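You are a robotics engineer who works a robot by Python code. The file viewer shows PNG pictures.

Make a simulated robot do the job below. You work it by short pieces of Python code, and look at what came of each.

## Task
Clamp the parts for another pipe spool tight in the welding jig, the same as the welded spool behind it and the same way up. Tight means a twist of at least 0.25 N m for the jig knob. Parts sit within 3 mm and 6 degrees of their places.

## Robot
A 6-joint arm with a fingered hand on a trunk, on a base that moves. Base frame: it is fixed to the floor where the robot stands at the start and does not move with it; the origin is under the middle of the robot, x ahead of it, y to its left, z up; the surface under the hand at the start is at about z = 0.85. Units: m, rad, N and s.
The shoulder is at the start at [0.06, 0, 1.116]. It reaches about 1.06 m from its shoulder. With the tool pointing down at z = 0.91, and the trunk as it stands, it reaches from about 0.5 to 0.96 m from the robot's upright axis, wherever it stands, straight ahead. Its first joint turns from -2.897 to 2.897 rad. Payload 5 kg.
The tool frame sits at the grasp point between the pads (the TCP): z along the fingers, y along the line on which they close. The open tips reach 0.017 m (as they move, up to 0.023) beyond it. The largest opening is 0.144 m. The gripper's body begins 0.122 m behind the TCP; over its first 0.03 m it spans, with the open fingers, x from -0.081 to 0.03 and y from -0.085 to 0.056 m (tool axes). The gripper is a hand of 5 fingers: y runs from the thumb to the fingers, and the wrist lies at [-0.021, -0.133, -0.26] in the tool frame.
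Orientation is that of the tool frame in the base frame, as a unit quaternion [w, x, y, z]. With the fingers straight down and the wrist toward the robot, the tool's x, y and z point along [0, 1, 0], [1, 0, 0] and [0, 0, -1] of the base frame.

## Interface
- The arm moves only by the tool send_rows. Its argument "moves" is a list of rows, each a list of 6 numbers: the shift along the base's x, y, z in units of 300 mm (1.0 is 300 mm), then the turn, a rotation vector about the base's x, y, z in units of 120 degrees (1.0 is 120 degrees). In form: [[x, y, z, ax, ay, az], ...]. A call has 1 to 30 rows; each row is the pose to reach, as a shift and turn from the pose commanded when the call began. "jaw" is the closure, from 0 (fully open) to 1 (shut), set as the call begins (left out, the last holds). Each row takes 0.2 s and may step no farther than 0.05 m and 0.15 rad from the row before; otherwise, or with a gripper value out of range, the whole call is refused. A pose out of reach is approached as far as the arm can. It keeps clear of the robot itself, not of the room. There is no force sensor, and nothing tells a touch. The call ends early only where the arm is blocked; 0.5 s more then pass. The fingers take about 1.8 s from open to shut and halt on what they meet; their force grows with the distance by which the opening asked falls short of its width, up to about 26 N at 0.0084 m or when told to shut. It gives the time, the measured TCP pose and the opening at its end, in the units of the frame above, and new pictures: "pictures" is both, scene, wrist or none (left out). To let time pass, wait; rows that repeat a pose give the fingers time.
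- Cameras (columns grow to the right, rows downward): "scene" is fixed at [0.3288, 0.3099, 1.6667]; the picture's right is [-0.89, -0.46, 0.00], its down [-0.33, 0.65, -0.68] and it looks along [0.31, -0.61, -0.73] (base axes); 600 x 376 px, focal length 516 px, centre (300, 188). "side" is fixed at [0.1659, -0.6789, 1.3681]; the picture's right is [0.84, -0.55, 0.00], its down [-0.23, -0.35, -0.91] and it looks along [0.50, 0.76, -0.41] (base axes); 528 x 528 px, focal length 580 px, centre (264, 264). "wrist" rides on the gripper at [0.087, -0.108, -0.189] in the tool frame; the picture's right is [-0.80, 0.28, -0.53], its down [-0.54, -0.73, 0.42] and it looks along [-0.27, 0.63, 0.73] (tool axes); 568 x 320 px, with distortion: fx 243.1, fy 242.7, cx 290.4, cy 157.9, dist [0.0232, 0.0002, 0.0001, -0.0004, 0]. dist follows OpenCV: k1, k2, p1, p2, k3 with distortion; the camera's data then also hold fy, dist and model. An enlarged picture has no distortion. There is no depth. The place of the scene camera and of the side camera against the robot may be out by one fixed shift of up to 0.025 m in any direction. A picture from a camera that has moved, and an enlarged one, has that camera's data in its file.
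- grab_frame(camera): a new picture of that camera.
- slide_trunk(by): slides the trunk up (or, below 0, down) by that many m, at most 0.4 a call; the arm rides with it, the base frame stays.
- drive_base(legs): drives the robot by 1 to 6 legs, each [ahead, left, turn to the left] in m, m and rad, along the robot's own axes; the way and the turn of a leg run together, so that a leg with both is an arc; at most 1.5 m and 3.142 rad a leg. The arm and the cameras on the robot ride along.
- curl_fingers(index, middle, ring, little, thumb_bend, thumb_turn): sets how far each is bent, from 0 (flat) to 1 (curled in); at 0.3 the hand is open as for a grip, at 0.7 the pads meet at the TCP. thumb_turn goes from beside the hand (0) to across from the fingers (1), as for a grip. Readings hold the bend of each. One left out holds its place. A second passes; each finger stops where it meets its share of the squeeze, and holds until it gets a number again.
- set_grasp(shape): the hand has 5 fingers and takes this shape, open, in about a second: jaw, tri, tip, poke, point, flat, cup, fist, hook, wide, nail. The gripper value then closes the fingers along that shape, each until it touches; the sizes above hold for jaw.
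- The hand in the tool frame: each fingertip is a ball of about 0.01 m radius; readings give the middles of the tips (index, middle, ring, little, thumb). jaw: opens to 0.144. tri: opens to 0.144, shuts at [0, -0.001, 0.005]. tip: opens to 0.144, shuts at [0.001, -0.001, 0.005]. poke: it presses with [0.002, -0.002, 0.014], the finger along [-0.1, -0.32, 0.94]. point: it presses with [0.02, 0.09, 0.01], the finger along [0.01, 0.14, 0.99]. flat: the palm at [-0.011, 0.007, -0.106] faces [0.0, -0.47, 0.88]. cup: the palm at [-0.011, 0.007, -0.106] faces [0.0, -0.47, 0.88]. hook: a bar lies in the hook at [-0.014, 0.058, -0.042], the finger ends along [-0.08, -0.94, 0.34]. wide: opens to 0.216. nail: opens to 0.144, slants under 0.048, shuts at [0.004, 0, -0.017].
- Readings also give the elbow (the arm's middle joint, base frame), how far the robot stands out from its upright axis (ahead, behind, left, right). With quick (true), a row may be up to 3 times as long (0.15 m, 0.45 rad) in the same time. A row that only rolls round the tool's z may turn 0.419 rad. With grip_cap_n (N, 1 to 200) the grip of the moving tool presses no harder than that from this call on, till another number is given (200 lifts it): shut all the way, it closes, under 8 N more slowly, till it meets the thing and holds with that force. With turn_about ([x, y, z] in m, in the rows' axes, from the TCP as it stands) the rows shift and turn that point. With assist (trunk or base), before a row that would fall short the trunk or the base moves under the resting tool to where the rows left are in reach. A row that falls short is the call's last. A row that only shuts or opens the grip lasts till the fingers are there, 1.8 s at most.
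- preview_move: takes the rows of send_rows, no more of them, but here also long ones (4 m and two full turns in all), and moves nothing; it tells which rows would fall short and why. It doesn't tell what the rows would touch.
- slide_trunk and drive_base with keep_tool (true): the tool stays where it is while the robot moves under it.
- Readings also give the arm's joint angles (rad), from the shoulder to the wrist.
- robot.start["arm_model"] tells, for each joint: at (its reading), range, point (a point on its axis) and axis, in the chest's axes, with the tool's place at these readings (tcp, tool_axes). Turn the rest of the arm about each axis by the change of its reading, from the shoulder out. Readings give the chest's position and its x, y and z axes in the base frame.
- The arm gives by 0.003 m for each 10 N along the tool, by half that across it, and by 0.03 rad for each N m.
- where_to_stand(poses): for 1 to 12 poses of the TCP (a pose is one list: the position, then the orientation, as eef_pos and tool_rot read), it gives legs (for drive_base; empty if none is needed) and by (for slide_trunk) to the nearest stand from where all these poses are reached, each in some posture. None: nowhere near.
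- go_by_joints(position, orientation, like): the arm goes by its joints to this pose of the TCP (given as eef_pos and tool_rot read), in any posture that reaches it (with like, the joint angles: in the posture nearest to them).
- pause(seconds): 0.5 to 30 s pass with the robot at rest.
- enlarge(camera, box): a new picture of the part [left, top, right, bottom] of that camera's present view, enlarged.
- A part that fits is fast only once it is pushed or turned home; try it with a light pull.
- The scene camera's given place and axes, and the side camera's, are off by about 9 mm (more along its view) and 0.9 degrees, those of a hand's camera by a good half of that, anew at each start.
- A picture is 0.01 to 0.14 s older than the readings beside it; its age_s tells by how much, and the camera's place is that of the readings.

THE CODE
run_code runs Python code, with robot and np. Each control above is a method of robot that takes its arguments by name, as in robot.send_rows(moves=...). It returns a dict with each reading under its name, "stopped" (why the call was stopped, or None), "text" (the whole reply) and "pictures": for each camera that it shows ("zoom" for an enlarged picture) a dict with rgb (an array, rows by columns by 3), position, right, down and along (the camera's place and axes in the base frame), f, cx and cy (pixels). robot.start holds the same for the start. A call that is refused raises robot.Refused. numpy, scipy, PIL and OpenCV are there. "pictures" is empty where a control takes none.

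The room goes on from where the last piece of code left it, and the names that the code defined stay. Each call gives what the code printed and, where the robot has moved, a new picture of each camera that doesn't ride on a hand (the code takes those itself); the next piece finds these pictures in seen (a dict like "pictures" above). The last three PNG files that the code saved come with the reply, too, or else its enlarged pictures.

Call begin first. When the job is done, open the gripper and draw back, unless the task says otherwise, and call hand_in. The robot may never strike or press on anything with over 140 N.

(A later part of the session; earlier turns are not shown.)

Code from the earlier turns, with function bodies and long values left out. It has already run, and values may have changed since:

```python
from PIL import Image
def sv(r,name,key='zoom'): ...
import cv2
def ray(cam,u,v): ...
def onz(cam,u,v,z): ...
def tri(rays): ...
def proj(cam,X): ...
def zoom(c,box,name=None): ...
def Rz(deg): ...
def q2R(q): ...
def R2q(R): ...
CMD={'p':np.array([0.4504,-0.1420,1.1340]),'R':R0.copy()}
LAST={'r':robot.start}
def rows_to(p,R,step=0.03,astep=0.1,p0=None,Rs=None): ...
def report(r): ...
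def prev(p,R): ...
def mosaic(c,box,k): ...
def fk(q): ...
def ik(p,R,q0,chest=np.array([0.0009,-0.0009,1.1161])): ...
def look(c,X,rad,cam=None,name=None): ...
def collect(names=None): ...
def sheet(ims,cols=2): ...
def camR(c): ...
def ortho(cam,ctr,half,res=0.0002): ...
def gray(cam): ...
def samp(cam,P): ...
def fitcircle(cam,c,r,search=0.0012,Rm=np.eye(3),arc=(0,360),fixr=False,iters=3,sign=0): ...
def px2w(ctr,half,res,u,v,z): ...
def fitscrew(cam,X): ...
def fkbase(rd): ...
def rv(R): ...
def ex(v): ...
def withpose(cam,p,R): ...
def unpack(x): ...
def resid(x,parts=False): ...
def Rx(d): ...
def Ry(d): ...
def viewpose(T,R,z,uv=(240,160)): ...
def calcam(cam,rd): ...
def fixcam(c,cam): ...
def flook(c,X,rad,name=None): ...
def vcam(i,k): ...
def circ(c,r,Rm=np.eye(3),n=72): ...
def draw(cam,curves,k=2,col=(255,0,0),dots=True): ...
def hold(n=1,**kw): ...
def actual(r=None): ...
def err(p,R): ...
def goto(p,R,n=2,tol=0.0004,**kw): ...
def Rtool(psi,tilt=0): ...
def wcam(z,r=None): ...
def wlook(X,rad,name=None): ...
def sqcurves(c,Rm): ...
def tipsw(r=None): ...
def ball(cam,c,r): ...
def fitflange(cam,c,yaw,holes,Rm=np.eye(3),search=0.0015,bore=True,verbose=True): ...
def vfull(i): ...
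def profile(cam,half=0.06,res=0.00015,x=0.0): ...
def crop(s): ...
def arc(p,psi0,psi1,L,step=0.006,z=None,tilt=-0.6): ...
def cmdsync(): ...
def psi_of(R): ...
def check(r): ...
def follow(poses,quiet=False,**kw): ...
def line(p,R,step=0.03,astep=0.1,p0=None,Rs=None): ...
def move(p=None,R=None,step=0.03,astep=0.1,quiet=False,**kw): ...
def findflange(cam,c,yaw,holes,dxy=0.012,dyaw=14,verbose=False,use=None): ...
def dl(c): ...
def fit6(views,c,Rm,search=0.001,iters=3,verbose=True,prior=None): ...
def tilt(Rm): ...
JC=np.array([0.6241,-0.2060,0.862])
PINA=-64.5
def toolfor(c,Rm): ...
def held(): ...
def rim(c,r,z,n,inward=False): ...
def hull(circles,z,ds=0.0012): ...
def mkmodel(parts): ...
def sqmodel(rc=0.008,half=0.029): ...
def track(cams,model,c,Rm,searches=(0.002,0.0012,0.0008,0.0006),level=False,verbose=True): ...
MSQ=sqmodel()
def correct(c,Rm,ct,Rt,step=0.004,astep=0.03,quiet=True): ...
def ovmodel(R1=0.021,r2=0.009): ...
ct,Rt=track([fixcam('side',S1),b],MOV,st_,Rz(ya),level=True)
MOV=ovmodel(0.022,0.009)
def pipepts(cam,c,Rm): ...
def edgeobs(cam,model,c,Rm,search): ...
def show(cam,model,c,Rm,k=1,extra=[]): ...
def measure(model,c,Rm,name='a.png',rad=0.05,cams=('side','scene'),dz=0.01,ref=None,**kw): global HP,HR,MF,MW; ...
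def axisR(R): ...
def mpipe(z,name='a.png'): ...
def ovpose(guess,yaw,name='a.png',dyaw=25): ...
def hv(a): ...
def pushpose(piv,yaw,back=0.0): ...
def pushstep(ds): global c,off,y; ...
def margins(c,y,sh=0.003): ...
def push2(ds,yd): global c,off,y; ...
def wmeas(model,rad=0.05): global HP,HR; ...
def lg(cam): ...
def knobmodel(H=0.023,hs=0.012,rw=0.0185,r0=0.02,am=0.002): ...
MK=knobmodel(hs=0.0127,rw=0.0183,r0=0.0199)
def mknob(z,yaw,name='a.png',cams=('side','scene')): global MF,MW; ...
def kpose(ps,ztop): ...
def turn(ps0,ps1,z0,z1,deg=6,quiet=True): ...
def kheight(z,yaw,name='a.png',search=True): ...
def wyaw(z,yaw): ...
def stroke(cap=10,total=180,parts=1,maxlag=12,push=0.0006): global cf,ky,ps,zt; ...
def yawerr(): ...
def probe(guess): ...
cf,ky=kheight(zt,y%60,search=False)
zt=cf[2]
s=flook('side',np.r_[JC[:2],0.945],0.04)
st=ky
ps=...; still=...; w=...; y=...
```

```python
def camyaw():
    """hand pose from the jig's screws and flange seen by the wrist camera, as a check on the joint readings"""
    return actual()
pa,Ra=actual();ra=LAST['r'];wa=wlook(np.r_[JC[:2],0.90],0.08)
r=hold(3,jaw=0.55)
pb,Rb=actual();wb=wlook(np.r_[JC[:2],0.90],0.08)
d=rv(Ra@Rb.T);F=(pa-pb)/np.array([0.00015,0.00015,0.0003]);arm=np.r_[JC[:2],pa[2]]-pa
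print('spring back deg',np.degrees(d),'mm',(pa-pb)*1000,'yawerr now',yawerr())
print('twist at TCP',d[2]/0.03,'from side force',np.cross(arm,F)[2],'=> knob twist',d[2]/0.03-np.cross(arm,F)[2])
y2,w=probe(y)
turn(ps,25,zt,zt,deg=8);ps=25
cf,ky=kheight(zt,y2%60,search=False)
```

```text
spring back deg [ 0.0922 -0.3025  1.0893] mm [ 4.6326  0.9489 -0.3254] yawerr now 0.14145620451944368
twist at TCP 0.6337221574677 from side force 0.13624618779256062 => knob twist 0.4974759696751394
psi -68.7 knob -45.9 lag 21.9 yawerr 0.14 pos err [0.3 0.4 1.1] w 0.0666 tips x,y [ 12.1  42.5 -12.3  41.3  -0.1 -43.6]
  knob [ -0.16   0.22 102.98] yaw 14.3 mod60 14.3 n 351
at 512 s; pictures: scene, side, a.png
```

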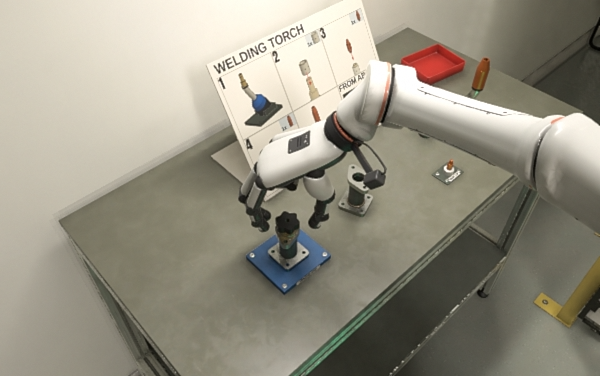

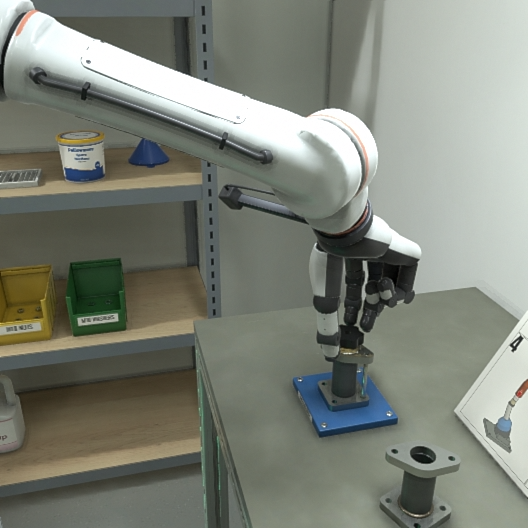

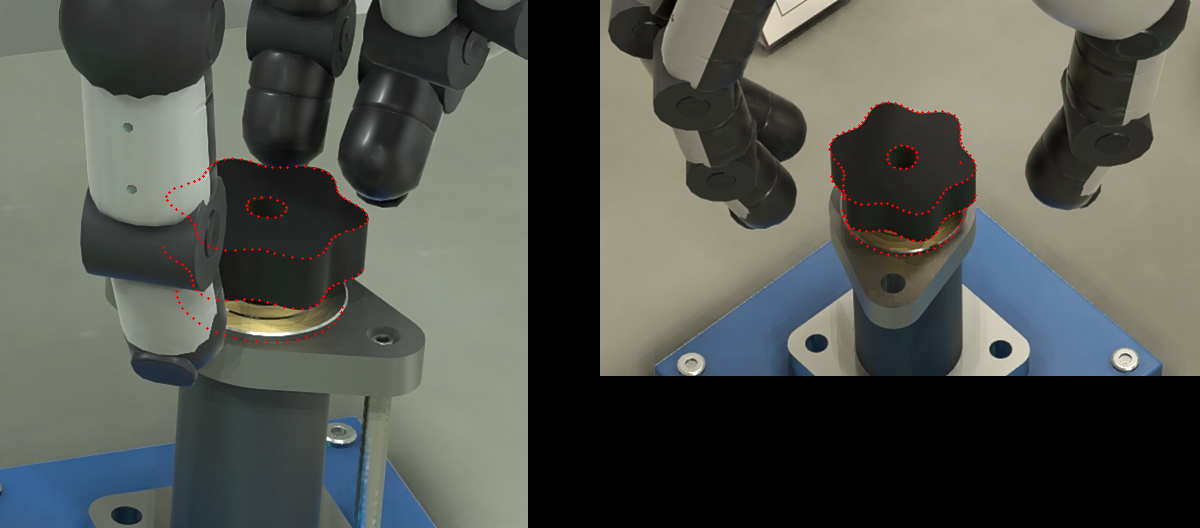

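```python
zt=cf[2];st=ky;turn(ps,st-1,zt,zt,deg=8);ps=st-1
hold(1,jaw=0.70);r=hold(2,jaw=1.0,grip_cap_n=200);y,w=probe(ps+1);ystart=y
sh=np.zeros(3)
for i in range(9):
    ps-=3;p_,R_=kpose(ps,zt);move(p_+R_@sh,R_,astep=0.02,quiet=True)
    y,w=probe(y-6)
    e=actual()[0]-CMD['p'];e[2]=0;sh=sh+0.8*CMD['R'].T@e;sh=np.clip(sh,-0.006,0.006)
    if yawerr()>0.95 or ystart-y>3: break
pa,Ra=actual();r=hold(3,jaw=0.55);pb,Rb=actual()
d=rv(Ra@Rb.T);F=(pa-pb)/np.array([0.00015,0.00015,0.0003]);arm=np.r_[JC[:2],pa[2]]-pa
print('spring back deg',np.degrees(d),'mm',(pa-pb)*1000,'=> knob twist',d[2]/0.03-np.cross(arm,F)[2])
move(*kpose(ps,zt),quiet=True);turn(ps,25,zt,zt,deg=8);ps=25
cf,ky=kheight(zt,y%60,search=False)
```

```text
psi 13.3 knob 14.2 lag -0.1 yawerr 0.27 pos err [-0.6  0.3  0.5] w 0.0319 tips x,y [ 11.9  25.  -12.8  27.4   0.5 -25.3]
psi 10.3 knob 14.3 lag 3.0 yawerr 0.39 pos err [-0.6  0.8  0.6] w 0.0302 tips x,y [ 12.4  25.5 -12.8  27.4  -1.6 -26.4]
psi 7.3 knob 14.2 lag 5.9 yawerr 0.19 pos err [0.  0.9 0.4] w 0.0298 tips x,y [ 13.1  23.6 -11.4  27.   -0.7 -25.3]
psi 4.3 knob 14.0 lag 8.7 yawerr 0.55 pos err [0.9 1.5 0.2] w 0.0305 tips x,y [ 12.1  23.6 -12.9  27.4  -0.8 -23.6]
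psi 1.3 knob 14.3 lag 12.0 yawerr 0.68 pos err [0.2 1.7 0.1] w 0.0299 tips x,y [ 11.5  22.5 -12.9  27.4  -0.9 -23.6]
psi -1.7 knob 14.2 lag 14.9 yawerr 0.47 pos err [1.  0.8 1. ] w 0.0294 tips x,y [ 12.5  21.2 -12.9  27.4  -1.9 -24. ]
psi -4.7 knob 13.4 lag 17.1 yawerr 0.52 pos err [-0.1 -0.1  0.3] w 0.0289 tips x,y [ 12.5  19.6 -12.9  27.4  -2.3 -23.3]
psi -7.7 knob 13.8 lag 20.5 yawerr 0.53 pos err [ 0.1  0.3 -0.1] w 0.0283 tips x,y [ 12.5  19.6 -10.6  27.5  -2.3 -23.3]
psi -10.7 knob 12.9 lag 22.6 yawerr 0.99 pos err [0.4 1.  1.2] w 0.0286 tips x,y [ 12.5  19.5 -12.1  27.   -2.3 -23.3]
spring back deg [-0.0647  0.0453  1.0673] mm [-0.0965  0.4538 -0.1966] => knob twist 0.6227506508334852
  knob [ -0.14   0.24 102.98] yaw 13.5 mod60 13.5 n 342
at 527 s; pictures: scene, side, a.png
```

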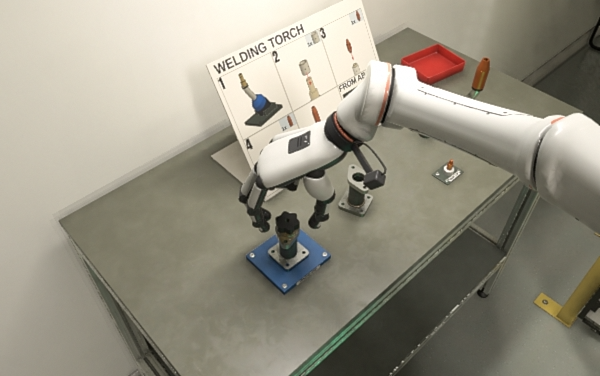

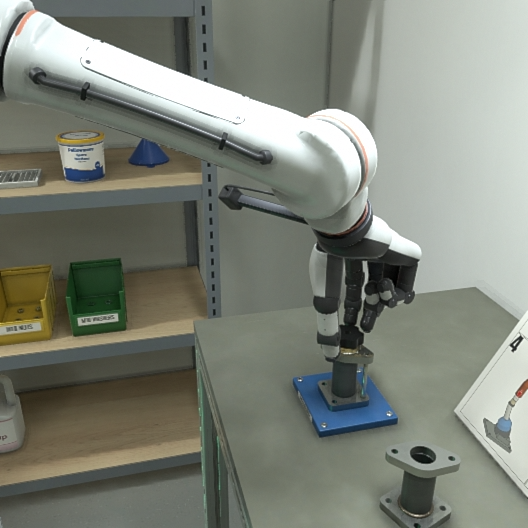

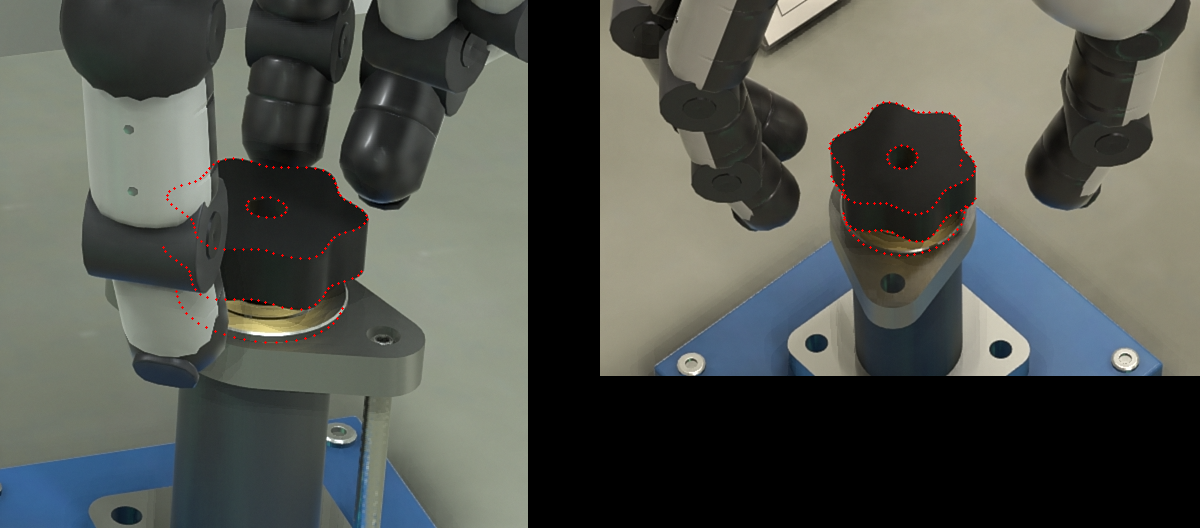

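```python
move(CMD['p']+[0,0,0.09],step=0.012,quiet=True)
move([0.50,-0.02,1.13],Rtool(0))
r=robot.set_grasp(shape='jaw');r=hold(1,jaw=0.0);LAST['r']=robot.pause(seconds=2);print(LAST['r']['width'])
fx=[flook(k,np.r_[JC[:2],0.91],0.075) for k in('side','scene')]
co,Ro=track(fx,MOV,np.r_[JC[:2],0.942],Rz(PINA+180));print('oval',np.round((co-JC)*1000,2),tilt(Ro),'target yaw',PINA+180)
cs,Rs=track(fx,MSQ,np.r_[JC[:2],0.872],Rz(PINA+90));print('square',np.round((cs-JC)*1000,2),tilt(Rs),'target yaw',PINA+90)
cp,Rp=track(fx,'pipe',np.r_[JC[:2],0.932],np.eye(3),searches=(0.001,0.0006));print('pipe',np.round((cp-JC)*1000,2),tilt(Rp)[0])
cf,ky=kheight(zt,ky,name='b.png',search=False)
sp=[flook(k,ct-[0,0,0.035],0.075) for k in('side','scene')];c2,R2=track(sp,MOV,ct,Rt,level=True);print('welded spool moved mm',np.round((c2-ct)*1000,1))
Image.fromarray(sheet([fx[0]['rgb'],sp[0]['rgb'],fx[1]['rgb'],sp[1]['rgb']])).save('a.png')
```

```text
t 532.1 pos [ 0.5002 -0.0193  1.1316] err mm [0.2 0.7 1.6] rot err deg [ 0.32 -0.    0.16] w 0.0648 stopped None
0.1419
   n [208, 165] med res 0.089
oval [ 0.49  0.15 80.19] (array([-0.1 ,  0.07]), 112.98) target yaw 115.5
   n [289, 314] med res 0.097
square [-0.35  0.32 10.04] (array([-0.21, -0.02]), 25.4) target yaw 25.5
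   n [139, 122] med res 0.097
pipe [-0.47 -0.36 69.77] [-0.18 -0.13]
  knob [ -0.05   0.14 102.99] yaw 13.37 mod60 13.4 n 361
   n [317, 7] med res 0.044
welded spool moved mm [ 1.1  0.8 -1. ]
at 535 s; pictures: scene, side, b.png, a.png
```

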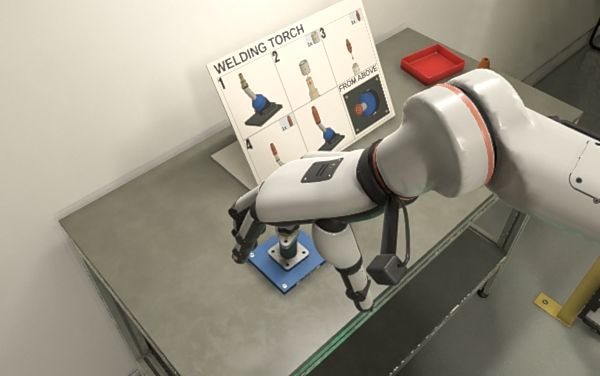

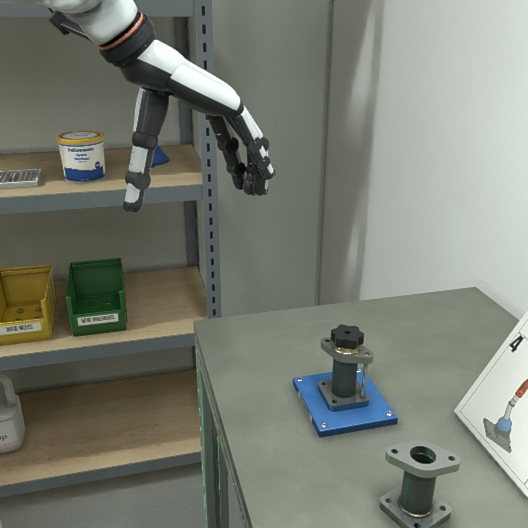

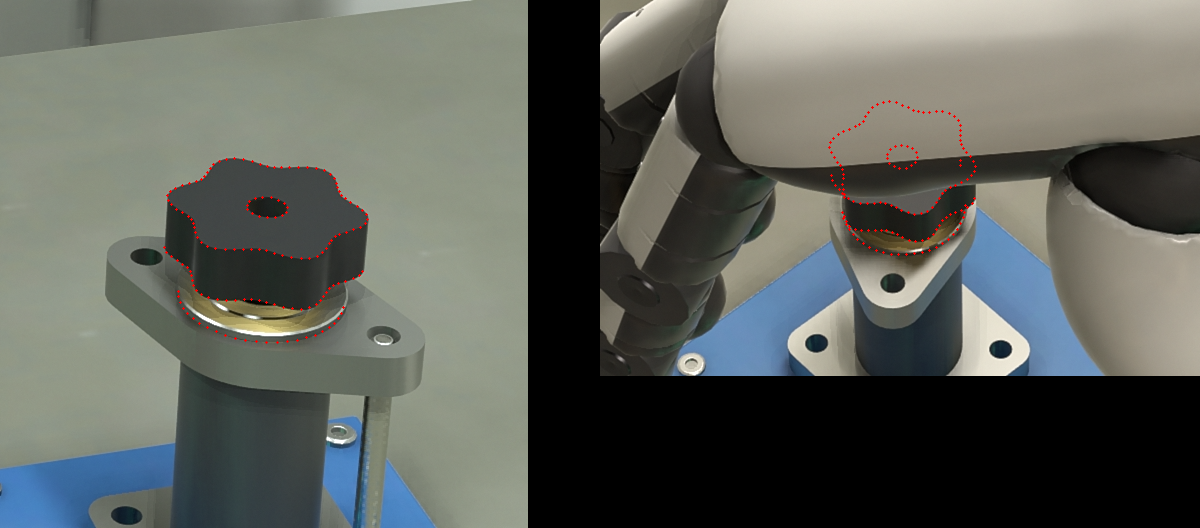

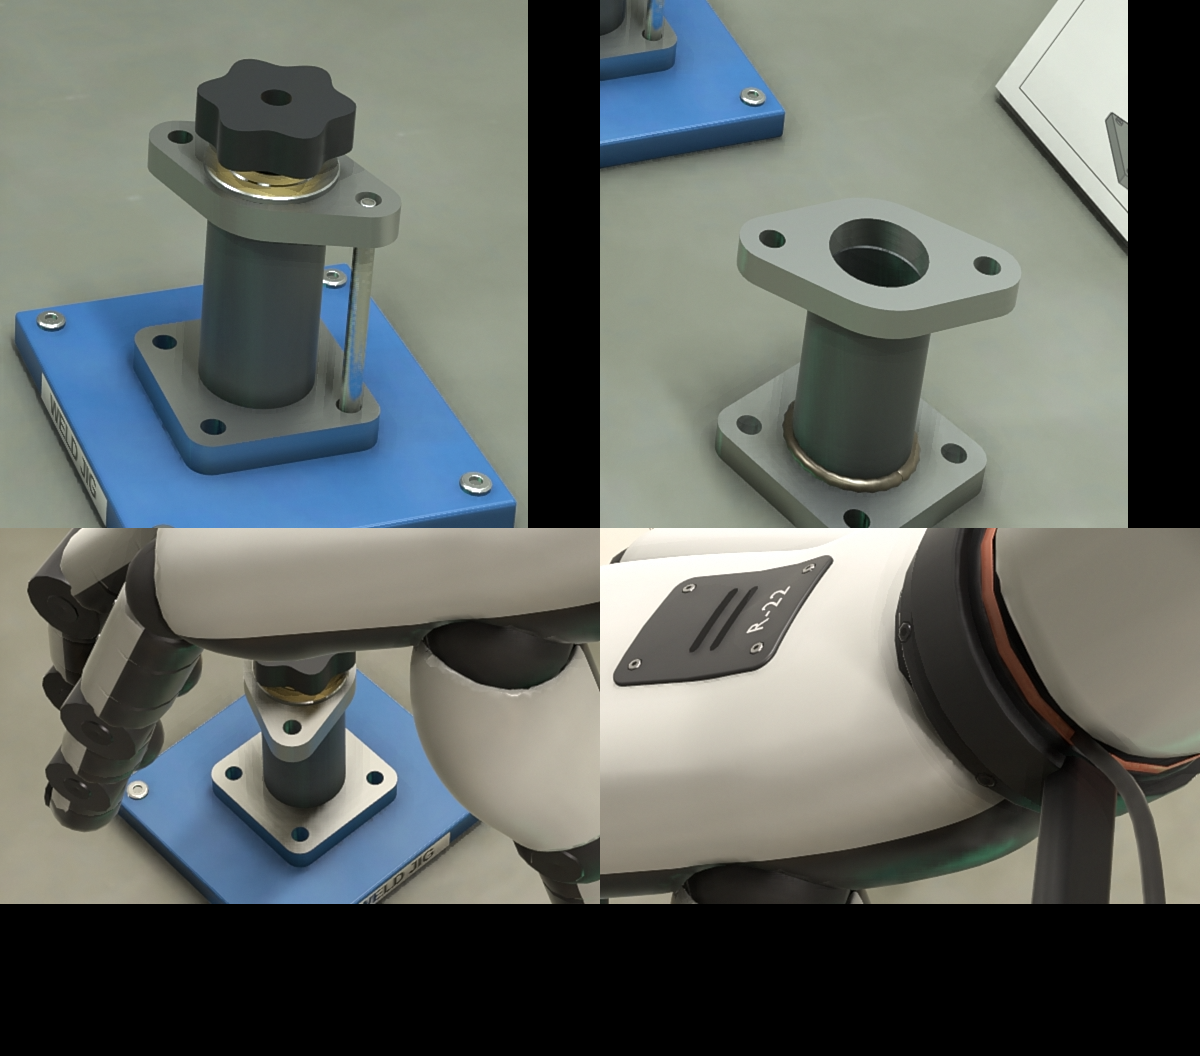

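Request:
hand_in()

```text
Handed in.
```

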